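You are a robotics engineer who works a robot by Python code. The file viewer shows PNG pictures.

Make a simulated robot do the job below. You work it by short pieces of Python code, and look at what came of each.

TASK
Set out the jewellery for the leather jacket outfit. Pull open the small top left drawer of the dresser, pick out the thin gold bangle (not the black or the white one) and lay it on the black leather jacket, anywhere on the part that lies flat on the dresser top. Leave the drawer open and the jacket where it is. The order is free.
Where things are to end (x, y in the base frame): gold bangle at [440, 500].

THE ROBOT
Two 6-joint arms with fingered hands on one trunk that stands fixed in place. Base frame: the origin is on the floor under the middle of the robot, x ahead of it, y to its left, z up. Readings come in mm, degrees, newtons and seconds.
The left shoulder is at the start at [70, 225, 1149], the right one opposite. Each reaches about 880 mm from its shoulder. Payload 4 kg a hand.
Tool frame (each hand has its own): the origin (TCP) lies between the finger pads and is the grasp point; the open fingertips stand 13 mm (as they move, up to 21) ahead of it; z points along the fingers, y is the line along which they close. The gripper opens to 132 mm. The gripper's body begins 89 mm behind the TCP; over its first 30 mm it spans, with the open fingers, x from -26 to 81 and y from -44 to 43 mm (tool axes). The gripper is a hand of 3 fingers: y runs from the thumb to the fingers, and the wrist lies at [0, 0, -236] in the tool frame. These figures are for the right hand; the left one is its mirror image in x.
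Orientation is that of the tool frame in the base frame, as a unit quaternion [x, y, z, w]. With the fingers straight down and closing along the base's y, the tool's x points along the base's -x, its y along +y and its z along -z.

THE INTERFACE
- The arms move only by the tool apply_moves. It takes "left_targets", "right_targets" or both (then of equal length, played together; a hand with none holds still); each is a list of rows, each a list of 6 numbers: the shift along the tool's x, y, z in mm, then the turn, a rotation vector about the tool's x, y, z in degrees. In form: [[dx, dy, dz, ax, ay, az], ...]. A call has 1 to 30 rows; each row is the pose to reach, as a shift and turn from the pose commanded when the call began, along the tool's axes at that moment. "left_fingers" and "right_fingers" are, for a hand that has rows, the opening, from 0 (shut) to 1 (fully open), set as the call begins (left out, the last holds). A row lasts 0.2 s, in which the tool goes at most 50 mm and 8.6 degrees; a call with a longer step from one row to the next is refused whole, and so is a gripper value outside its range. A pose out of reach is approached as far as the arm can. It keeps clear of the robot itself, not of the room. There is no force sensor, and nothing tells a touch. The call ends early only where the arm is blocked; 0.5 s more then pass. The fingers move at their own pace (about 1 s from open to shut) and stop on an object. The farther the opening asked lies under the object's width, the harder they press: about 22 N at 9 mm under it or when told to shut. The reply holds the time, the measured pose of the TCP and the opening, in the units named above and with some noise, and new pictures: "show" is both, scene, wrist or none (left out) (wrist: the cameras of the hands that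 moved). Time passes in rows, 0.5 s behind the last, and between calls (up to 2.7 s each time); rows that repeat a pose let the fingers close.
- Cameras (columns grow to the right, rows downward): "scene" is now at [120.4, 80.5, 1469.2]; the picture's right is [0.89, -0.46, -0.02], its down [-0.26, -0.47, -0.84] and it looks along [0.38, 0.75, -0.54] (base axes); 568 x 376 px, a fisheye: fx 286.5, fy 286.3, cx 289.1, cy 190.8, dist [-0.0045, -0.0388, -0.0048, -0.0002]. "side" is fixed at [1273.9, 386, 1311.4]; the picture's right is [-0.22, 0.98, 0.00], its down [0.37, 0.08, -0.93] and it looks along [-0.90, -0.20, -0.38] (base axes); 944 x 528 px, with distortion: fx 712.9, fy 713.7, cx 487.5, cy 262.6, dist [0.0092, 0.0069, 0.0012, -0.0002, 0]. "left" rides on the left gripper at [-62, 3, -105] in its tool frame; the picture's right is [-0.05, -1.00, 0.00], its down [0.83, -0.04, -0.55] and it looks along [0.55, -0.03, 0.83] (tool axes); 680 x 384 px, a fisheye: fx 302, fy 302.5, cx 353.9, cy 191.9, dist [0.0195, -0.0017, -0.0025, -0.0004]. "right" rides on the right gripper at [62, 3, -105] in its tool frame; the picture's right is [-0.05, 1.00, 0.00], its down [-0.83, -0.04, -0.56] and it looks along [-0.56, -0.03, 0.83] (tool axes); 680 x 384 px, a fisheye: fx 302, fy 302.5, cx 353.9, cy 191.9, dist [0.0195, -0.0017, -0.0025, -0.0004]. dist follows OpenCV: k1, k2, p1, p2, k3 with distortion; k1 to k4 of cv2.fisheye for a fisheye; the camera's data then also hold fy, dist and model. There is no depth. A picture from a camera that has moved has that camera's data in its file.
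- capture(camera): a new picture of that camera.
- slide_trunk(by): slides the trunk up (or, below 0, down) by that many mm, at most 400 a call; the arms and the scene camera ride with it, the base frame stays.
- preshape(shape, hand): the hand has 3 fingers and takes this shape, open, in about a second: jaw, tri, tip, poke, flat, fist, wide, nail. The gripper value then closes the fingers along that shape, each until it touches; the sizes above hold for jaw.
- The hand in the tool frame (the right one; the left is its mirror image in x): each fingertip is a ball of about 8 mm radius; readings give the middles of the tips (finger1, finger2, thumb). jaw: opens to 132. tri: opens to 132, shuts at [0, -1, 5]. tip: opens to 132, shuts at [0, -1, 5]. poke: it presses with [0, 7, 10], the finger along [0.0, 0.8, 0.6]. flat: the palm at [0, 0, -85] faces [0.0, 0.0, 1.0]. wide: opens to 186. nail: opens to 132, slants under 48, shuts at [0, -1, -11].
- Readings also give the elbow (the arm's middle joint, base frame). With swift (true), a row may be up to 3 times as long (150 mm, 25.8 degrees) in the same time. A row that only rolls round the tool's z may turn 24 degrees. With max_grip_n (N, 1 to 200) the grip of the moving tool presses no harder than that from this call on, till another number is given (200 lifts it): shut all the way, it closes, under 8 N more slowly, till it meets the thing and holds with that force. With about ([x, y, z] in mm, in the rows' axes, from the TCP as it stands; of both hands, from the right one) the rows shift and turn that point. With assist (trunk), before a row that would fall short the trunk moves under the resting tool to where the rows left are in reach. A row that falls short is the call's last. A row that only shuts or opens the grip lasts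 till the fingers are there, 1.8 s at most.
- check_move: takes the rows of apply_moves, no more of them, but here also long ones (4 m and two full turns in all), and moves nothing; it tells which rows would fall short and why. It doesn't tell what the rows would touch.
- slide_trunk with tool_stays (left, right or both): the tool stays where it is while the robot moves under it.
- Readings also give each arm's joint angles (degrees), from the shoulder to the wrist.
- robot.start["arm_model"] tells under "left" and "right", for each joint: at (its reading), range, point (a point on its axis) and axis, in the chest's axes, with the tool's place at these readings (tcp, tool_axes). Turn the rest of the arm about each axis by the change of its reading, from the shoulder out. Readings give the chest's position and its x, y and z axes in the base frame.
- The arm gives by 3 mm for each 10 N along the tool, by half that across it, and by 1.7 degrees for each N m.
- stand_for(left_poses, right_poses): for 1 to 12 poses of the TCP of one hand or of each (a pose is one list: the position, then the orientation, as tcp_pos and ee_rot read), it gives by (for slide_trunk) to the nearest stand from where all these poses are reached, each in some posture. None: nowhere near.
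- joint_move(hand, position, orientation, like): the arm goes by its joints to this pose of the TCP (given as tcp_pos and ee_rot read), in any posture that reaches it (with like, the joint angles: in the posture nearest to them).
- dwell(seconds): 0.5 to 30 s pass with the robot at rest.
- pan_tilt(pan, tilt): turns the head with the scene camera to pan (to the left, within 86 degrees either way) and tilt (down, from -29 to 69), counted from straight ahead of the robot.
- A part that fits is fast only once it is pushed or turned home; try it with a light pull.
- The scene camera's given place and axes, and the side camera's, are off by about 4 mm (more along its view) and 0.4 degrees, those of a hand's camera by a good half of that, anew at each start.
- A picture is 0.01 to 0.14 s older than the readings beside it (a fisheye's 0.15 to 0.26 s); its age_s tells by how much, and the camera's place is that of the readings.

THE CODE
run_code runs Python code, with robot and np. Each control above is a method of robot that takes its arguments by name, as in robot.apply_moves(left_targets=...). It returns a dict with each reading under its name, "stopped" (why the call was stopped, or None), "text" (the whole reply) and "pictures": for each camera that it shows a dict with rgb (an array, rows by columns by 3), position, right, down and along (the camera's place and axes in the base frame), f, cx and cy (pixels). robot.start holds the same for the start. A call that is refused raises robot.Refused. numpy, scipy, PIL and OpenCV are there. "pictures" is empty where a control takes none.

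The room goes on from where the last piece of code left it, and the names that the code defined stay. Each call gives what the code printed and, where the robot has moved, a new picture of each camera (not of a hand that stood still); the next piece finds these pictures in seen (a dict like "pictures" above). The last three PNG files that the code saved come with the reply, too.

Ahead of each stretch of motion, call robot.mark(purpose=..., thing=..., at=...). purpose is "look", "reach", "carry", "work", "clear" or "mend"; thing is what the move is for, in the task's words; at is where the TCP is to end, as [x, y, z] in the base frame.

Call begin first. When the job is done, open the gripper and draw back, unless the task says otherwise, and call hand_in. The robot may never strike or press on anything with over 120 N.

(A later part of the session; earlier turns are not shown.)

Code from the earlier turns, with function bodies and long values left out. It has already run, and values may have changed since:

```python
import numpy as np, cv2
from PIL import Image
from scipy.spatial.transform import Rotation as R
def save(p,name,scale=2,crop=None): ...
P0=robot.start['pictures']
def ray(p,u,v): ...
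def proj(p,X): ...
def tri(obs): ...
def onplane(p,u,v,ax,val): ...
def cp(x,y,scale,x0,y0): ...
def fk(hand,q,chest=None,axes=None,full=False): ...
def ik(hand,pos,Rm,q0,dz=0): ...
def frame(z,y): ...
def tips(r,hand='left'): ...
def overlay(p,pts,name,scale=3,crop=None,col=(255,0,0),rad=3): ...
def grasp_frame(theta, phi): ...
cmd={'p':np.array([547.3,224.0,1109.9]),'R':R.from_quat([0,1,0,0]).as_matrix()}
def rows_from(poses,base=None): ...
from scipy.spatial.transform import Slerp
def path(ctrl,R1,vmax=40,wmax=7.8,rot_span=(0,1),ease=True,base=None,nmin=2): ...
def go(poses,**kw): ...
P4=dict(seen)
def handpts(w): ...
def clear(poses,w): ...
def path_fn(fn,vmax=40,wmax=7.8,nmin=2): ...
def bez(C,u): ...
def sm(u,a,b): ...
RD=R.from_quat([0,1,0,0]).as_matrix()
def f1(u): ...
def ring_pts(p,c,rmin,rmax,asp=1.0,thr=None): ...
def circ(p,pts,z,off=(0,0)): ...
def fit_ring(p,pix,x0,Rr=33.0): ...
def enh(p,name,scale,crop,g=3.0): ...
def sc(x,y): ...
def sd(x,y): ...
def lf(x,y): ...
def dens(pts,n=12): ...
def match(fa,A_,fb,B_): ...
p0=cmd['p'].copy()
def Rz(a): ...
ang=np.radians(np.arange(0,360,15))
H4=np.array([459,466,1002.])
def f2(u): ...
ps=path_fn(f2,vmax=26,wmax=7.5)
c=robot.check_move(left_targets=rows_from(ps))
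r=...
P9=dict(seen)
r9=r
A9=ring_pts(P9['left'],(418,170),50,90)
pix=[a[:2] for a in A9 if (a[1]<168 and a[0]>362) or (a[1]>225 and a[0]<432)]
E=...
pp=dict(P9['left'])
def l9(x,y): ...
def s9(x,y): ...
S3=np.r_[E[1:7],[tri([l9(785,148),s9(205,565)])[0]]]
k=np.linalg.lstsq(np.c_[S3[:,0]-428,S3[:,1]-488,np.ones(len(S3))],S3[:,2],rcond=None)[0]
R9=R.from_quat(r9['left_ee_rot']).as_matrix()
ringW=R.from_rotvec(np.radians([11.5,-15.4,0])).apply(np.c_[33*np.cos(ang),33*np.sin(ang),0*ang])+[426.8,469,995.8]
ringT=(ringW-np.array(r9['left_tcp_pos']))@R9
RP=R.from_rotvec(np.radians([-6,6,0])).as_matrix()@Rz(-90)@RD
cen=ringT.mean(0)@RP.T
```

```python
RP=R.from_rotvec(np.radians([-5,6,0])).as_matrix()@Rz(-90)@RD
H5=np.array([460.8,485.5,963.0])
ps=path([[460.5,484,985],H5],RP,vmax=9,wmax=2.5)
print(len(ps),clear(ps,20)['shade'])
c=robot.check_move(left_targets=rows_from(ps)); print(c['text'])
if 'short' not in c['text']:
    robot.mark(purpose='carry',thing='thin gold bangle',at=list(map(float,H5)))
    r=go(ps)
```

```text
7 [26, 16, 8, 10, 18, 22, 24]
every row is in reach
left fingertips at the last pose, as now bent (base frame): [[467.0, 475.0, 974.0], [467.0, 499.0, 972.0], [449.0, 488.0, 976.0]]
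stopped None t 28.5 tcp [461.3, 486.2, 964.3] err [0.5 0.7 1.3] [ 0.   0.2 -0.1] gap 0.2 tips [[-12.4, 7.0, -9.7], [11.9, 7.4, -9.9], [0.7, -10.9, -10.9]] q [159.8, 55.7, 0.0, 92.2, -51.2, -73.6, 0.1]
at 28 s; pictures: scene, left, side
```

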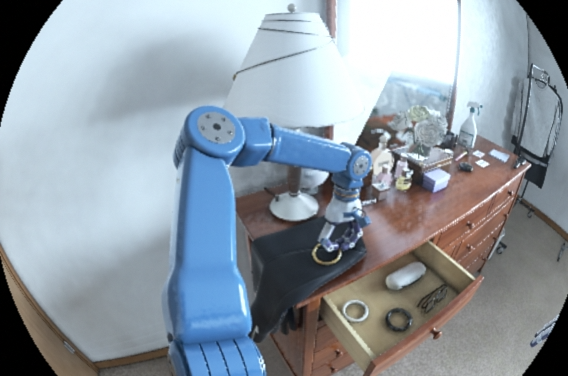

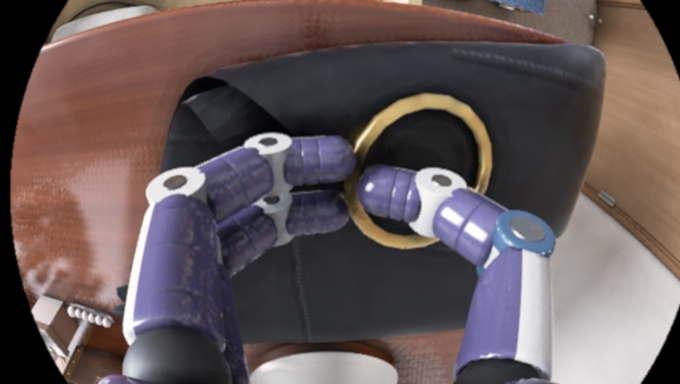

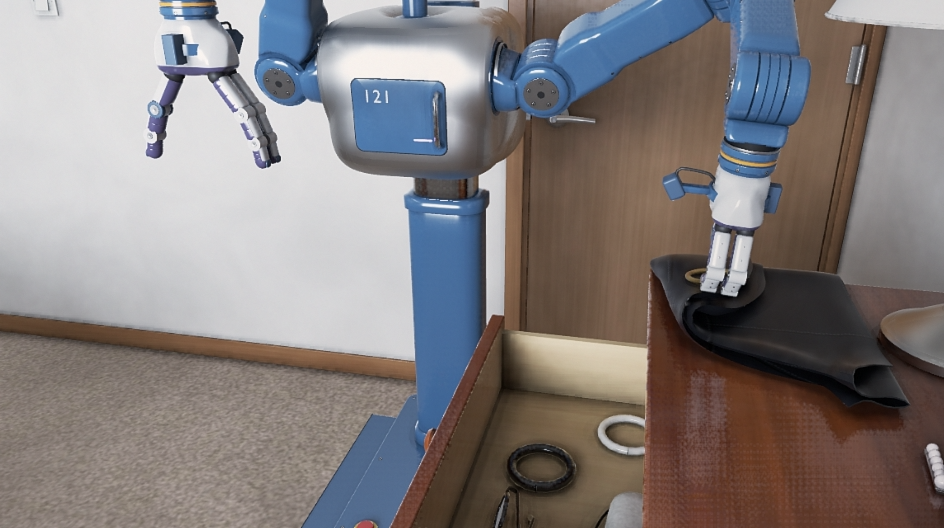

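```python
P10=dict(seen); r10=r
A10=ring_pts(P10['left'],(420,170),50,90)
pix=[a[:2] for a in A10 if (a[1]<168 and a[0]>362) or (a[1]>225 and a[0]<432)]
print(fit_ring(P10['left'],pix,[430,488,959,.1,-.1]))
enh(P10['left'],'a.png',3,(140,30,620,330),2.2)
a=np.asarray(P9['side']['rgb'])[230:350,640:800]; b=np.asarray(P10['side']['rgb'])[230:350,640:800]
Image.fromarray(np.clip(np.concatenate([a,b],1)*1.6,0,255).astype(np.uint8)).resize((1600,600),Image.LANCZOS).save('b.png')
```

```text
(array([429. , 489.7, 961. ]), array([ 5.5, -8.4]), np.float64(0.16627272526836306))
at 28 s; pictures: a.png, b.png
```

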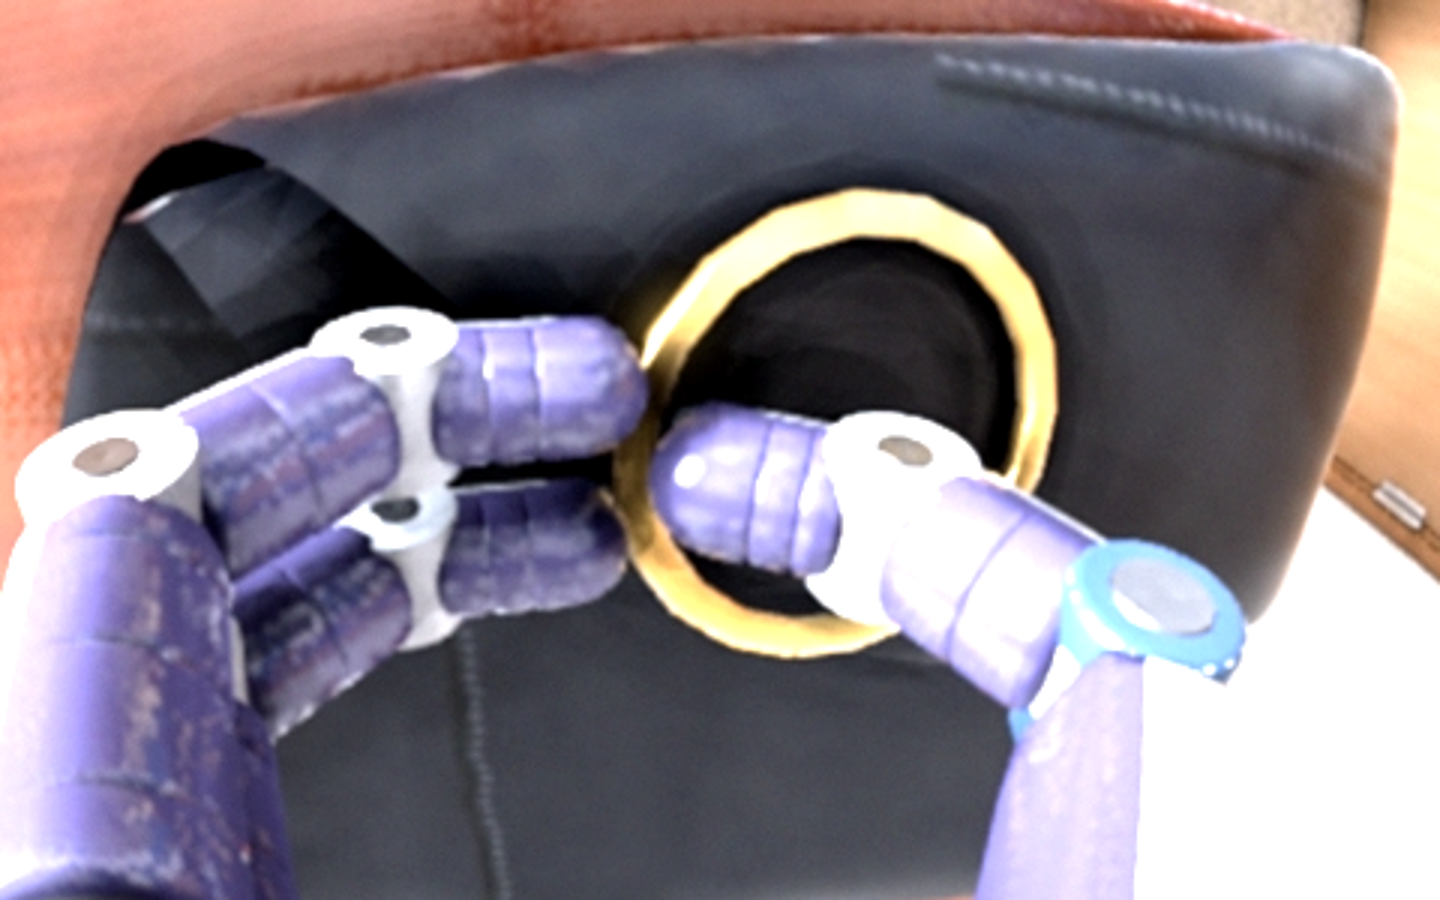

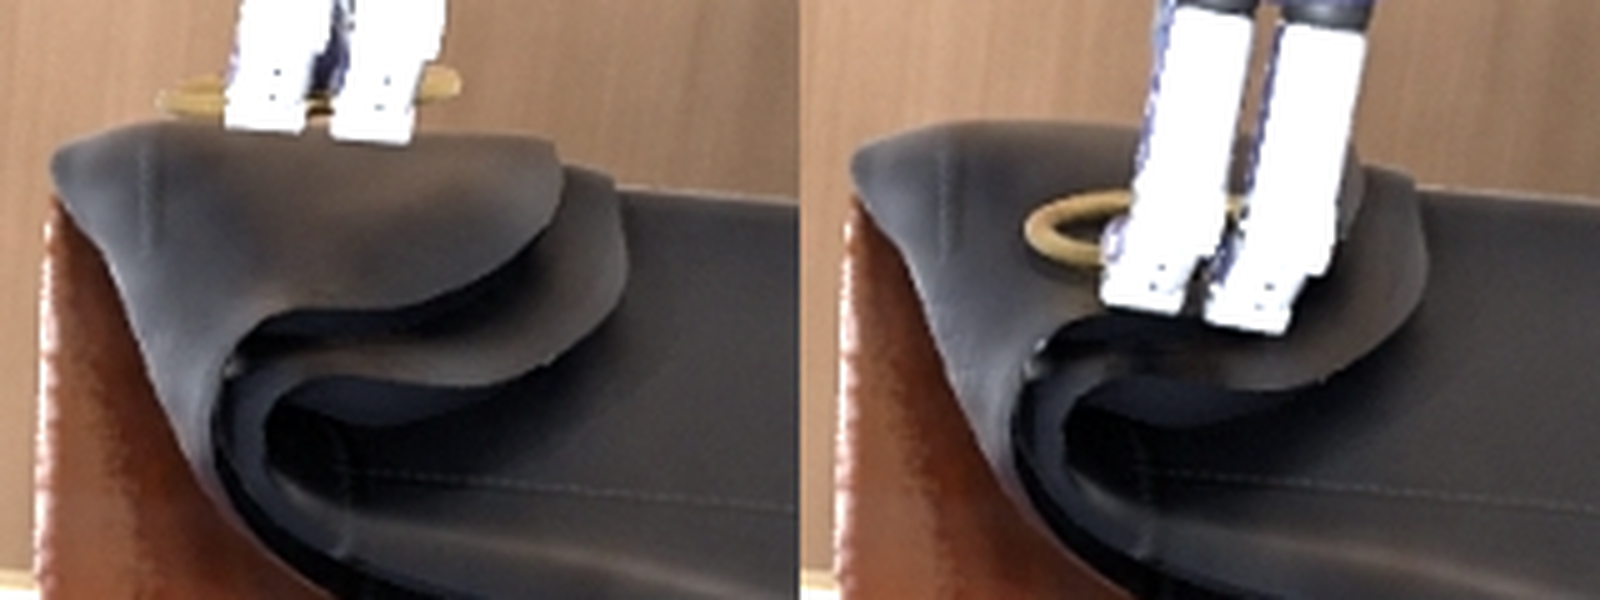

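```python
robot.mark(purpose='clear',thing='thin gold bangle',at=[480.,320.,1040.])
r=go([(cmd['p'].copy(),cmd['R'])],left_fingers=0.14)
```

```text
stopped None t 29.6 tcp [461.6, 486.1, 964.7] err [0.8 0.6 1.7] [ 0.   0.2 -0.1] gap 15.7 tips [[-11.8, 17.7, -9.8], [11.5, 16.6, -9.8], [-0.1, -18.8, -11.7]] q [159.8, 55.6, 0.0, 92.2, -51.1, -73.6, 0.1]
at 30 s; pictures: scene, left, side
```

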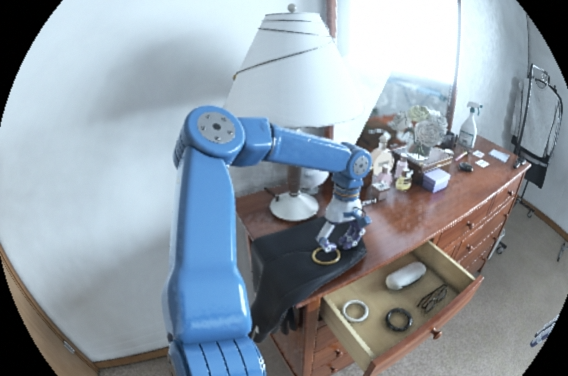

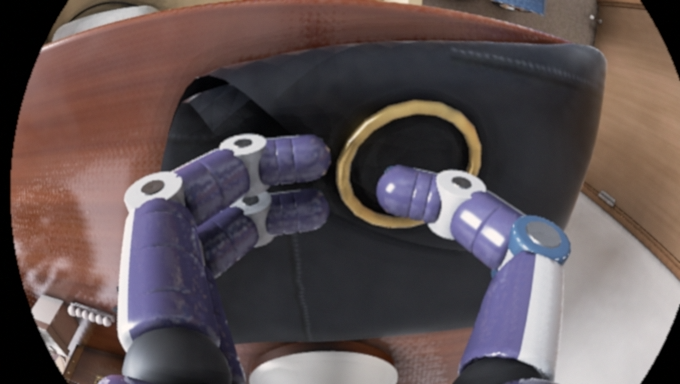

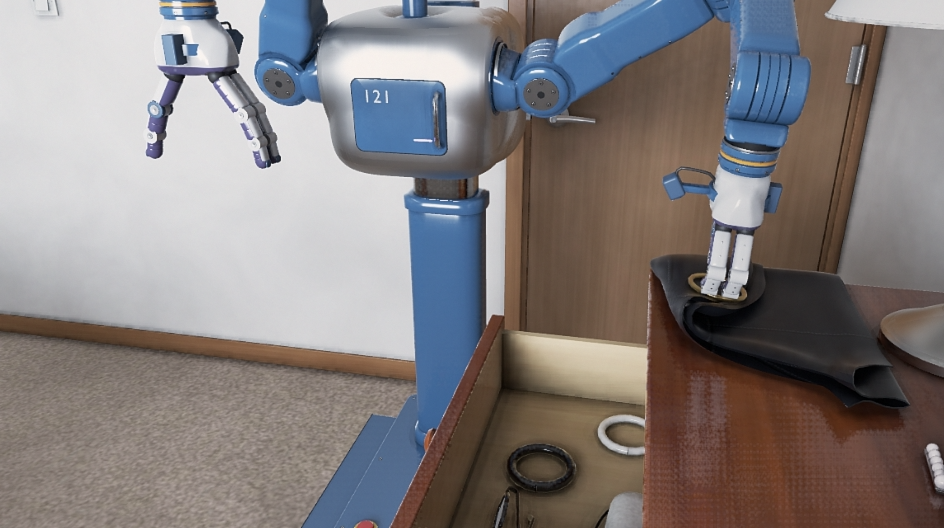

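```python
P11=dict(seen)
A11=ring_pts(P11['left'],(408,163),45,85)
pix=[a[:2] for a in A11 if (a[1]<165) or (a[0]<385)]
print(fit_ring(P11['left'],pix,[430,488,950,-.1,-.1]))
p0=cmd['p'].copy(); R0=cmd['R'].copy(); R1=Rz(-90)@RD; H6=np.array([505,320,1035.])
sl=Slerp([0,1],R.from_matrix([R0,R1]))
def f3(u): return bez([p0,[463,478,1010],[478,420,1020],H6],u), sl(min(1,u/.25)).as_matrix()
ps=path_fn(f3,vmax=35,wmax=4); print(len(ps)); print(np.array([p for p,_ in ps]))
cl=clear(ps,40); print(cl['shade'],cl['jacket'])
c=robot.check_move(left_targets=rows_from(ps)); print(c['text'])
if 'short' not in c['text'] and min(cl['shade'])>12:
    robot.mark(purpose='clear',thing='thin gold bangle',at=list(map(float,H6)))
    r=go(ps,left_fingers=0.6)
```

```text
(array([431.2, 493.4, 948.3]), array([-9.3, -1.3]), np.float64(0.1972282670878309))
8
[[ 461.6  482.5  974.2]
 [ 463.8  474.6  987.6]
 [ 469.1  454.3 1003.5]
 [ 477.   424.7 1015.2]
 [ 485.2  393.8 1022.7]
 [ 493.5  362.6 1028.4]
 [ 501.2  334.1 1032.9]
 [ 505.   320.  1035. ]]
[15, 19, 44, 73, 104, 135, 164, 178] [0, 5, 23, 34, 42, 54, 75, 87]
every row is in reach
left fingertips at the last pose, as now bent (base frame): [[520.0, 309.0, 1046.0], [520.0, 333.0, 1046.0], [484.0, 321.0, 1047.0]]
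stopped None t 32.4 tcp [503.8, 320.2, 1037.3] err [-1.2  0.2  2.3] [-0.1  0.1 -0.2] gap 79.6 tips [[-11.8, 48.2, 5.7], [12.2, 47.5, 4.3], [0.5, -48.7, 3.7]] q [161.4, 20.2, 0.0, 103.9, -22.6, -57.4, 5.4]
at 32 s; pictures: scene, left, side
```

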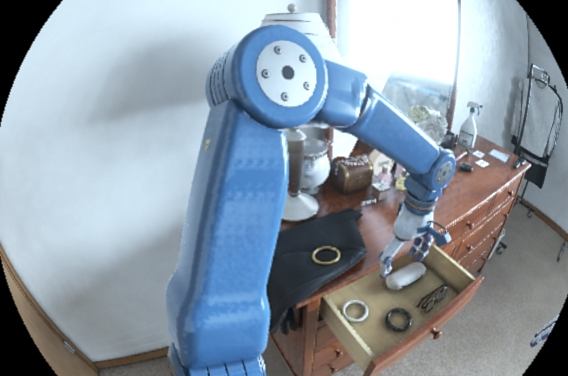

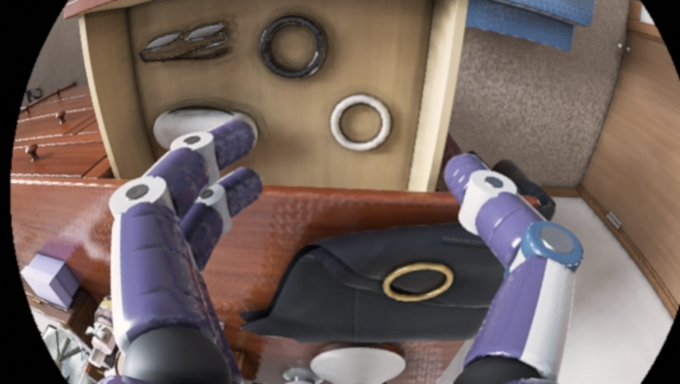

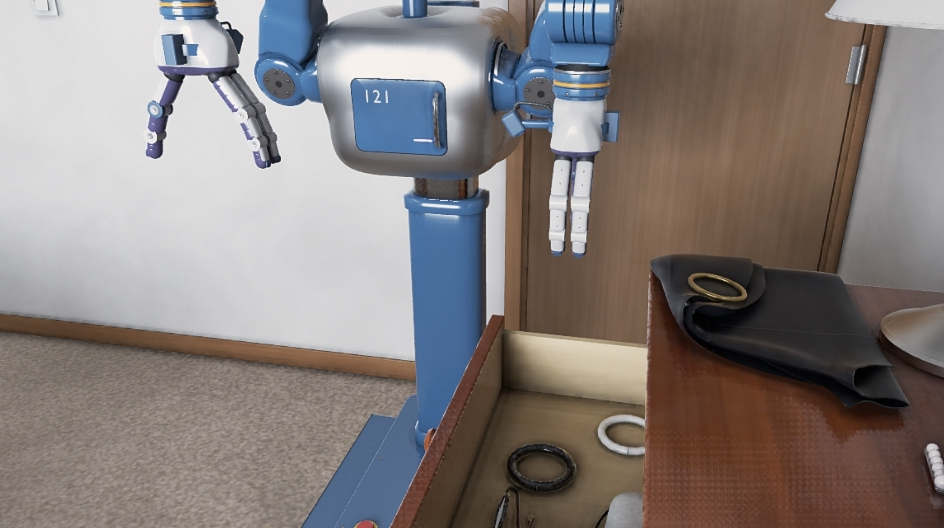

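```python
P12=dict(seen)
robot.dwell(seconds=3)
Q={k:robot.capture(camera=k)['pictures'][k] for k in ('side','scene','left')}
def goldc(p,box):
    im=np.asarray(p['rgb']).astype(float)[box[1]:box[3],box[0]:box[2]]; m=(im[...,0]-im[...,2]>35)&(im[...,1]-im[...,2]>25)
    ys,xs=np.nonzero(m); e=cv2.fitEllipse(np.c_[xs+box[0],ys+box[1]].astype(np.float32)); return np.round(e[0],2)
for pp in (P12,Q):
    a=goldc(pp['side'],(682,266,755,308)); b=goldc(pp['left'],(378,255,460,308)); print(a,b,tri([(pp['side'],a[0]+5.2,a[1]+.5),(pp['left'],b[0]-1,b[1]+2)]))
a=np.asarray(P0['side']['rgb'])[0:440,630:944]; b=np.asarray(Q['side']['rgb'])[0:440,630:944]
Image.fromarray(np.concatenate([a,b],1)).resize((1256,880),Image.LANCZOS).save('a.png')
a=np.asarray(P4['scene']['rgb'])[90:340,280:540]; b=np.asarray(Q['scene']['rgb'])[90:340,280:540]
Image.fromarray(np.concatenate([a,b],1)).resize((1560,750),Image.LANCZOS).save('b.png')
```

```text
[717.1 286.4] [417.6 281.7] (array([433.2, 492.2, 951.6]), [0.4, 0.4])
[717.1 286.4] [416.8 280.5] (array([434. , 491.8, 951.3]), [1.1, 1.1])
at 35 s; pictures: scene, side, a.png, b.png
```

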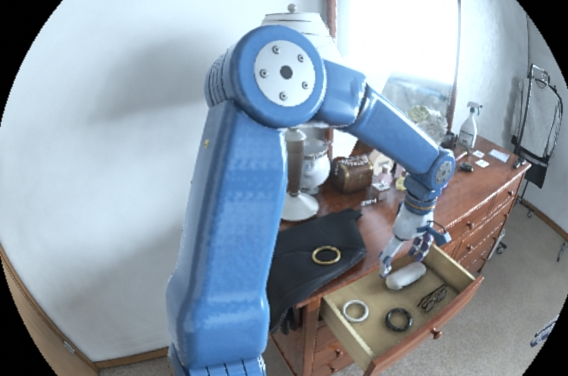

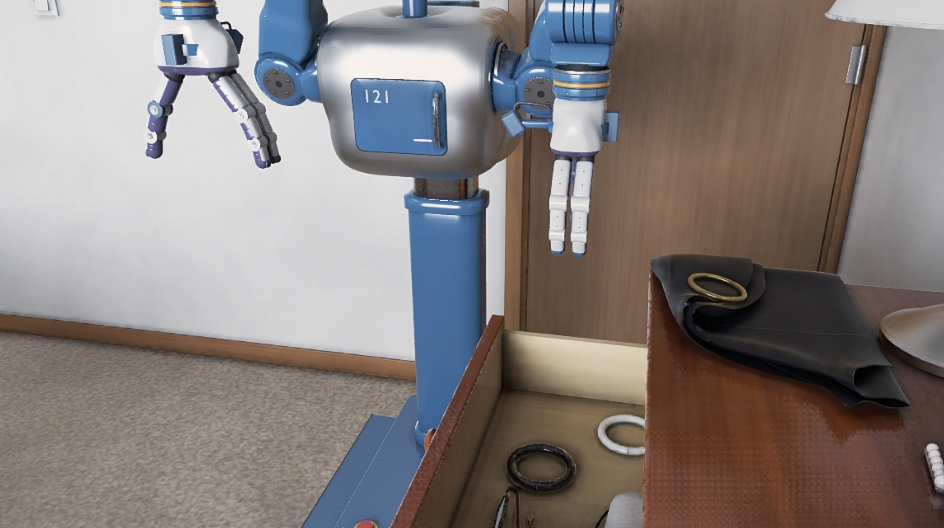

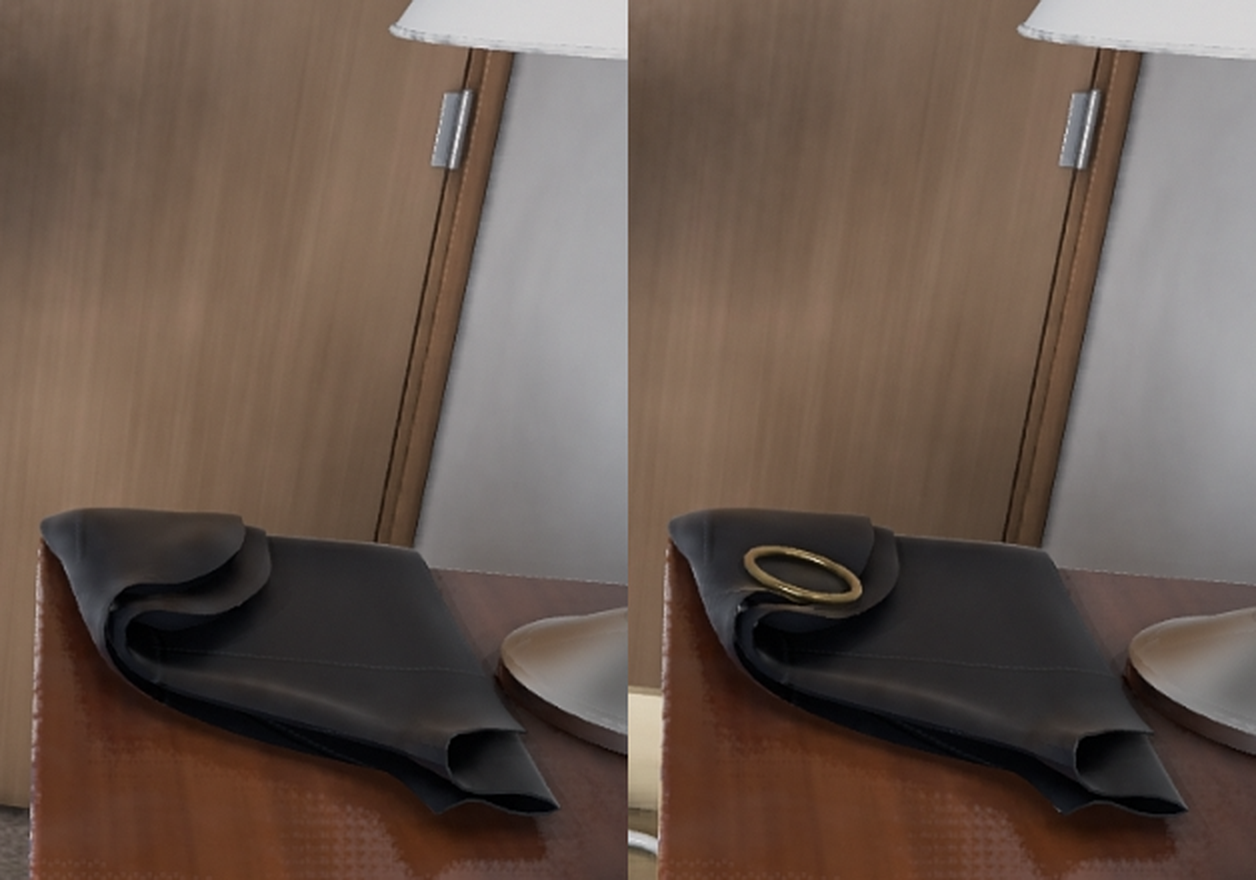

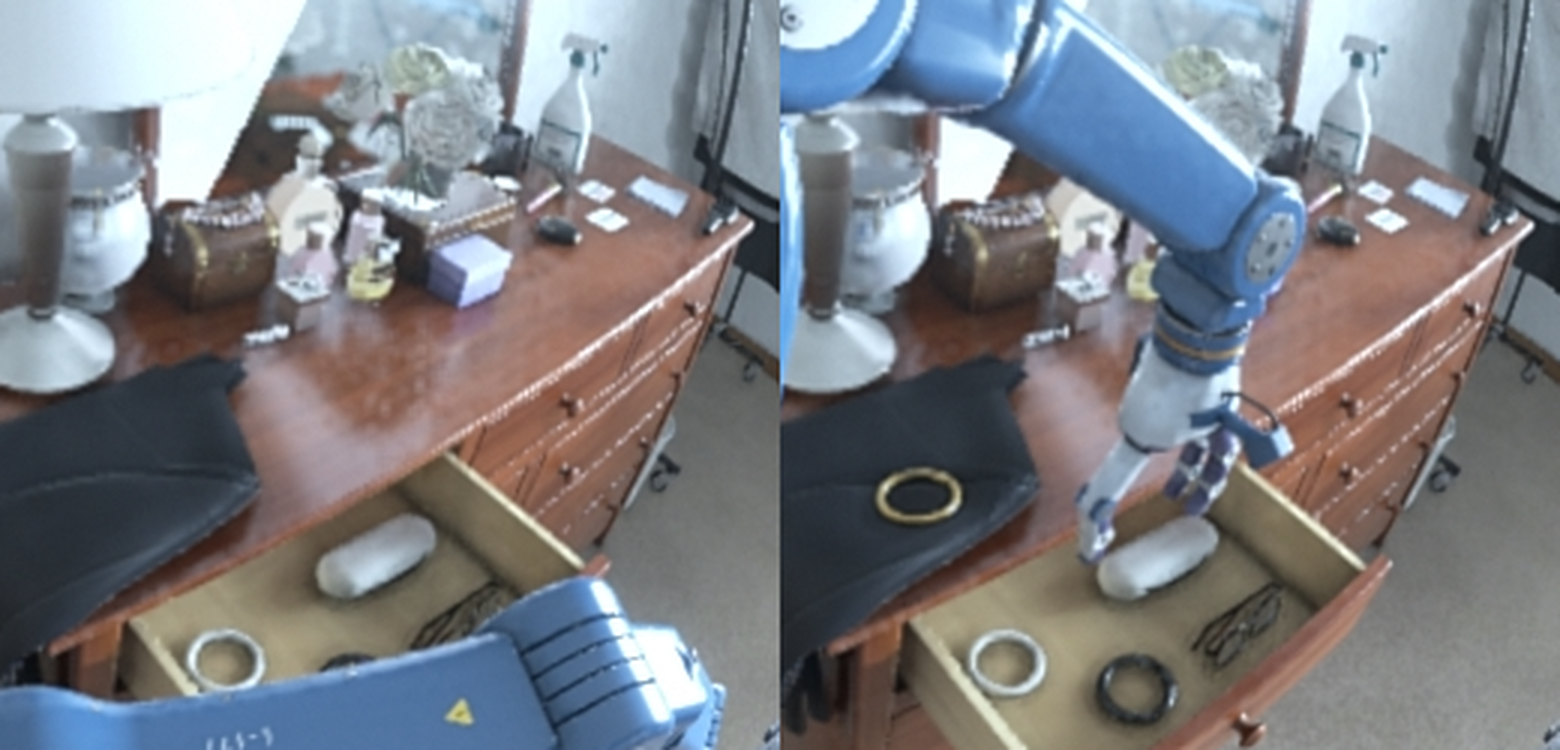

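Request:
hand_in()

```text
Handed in.
```

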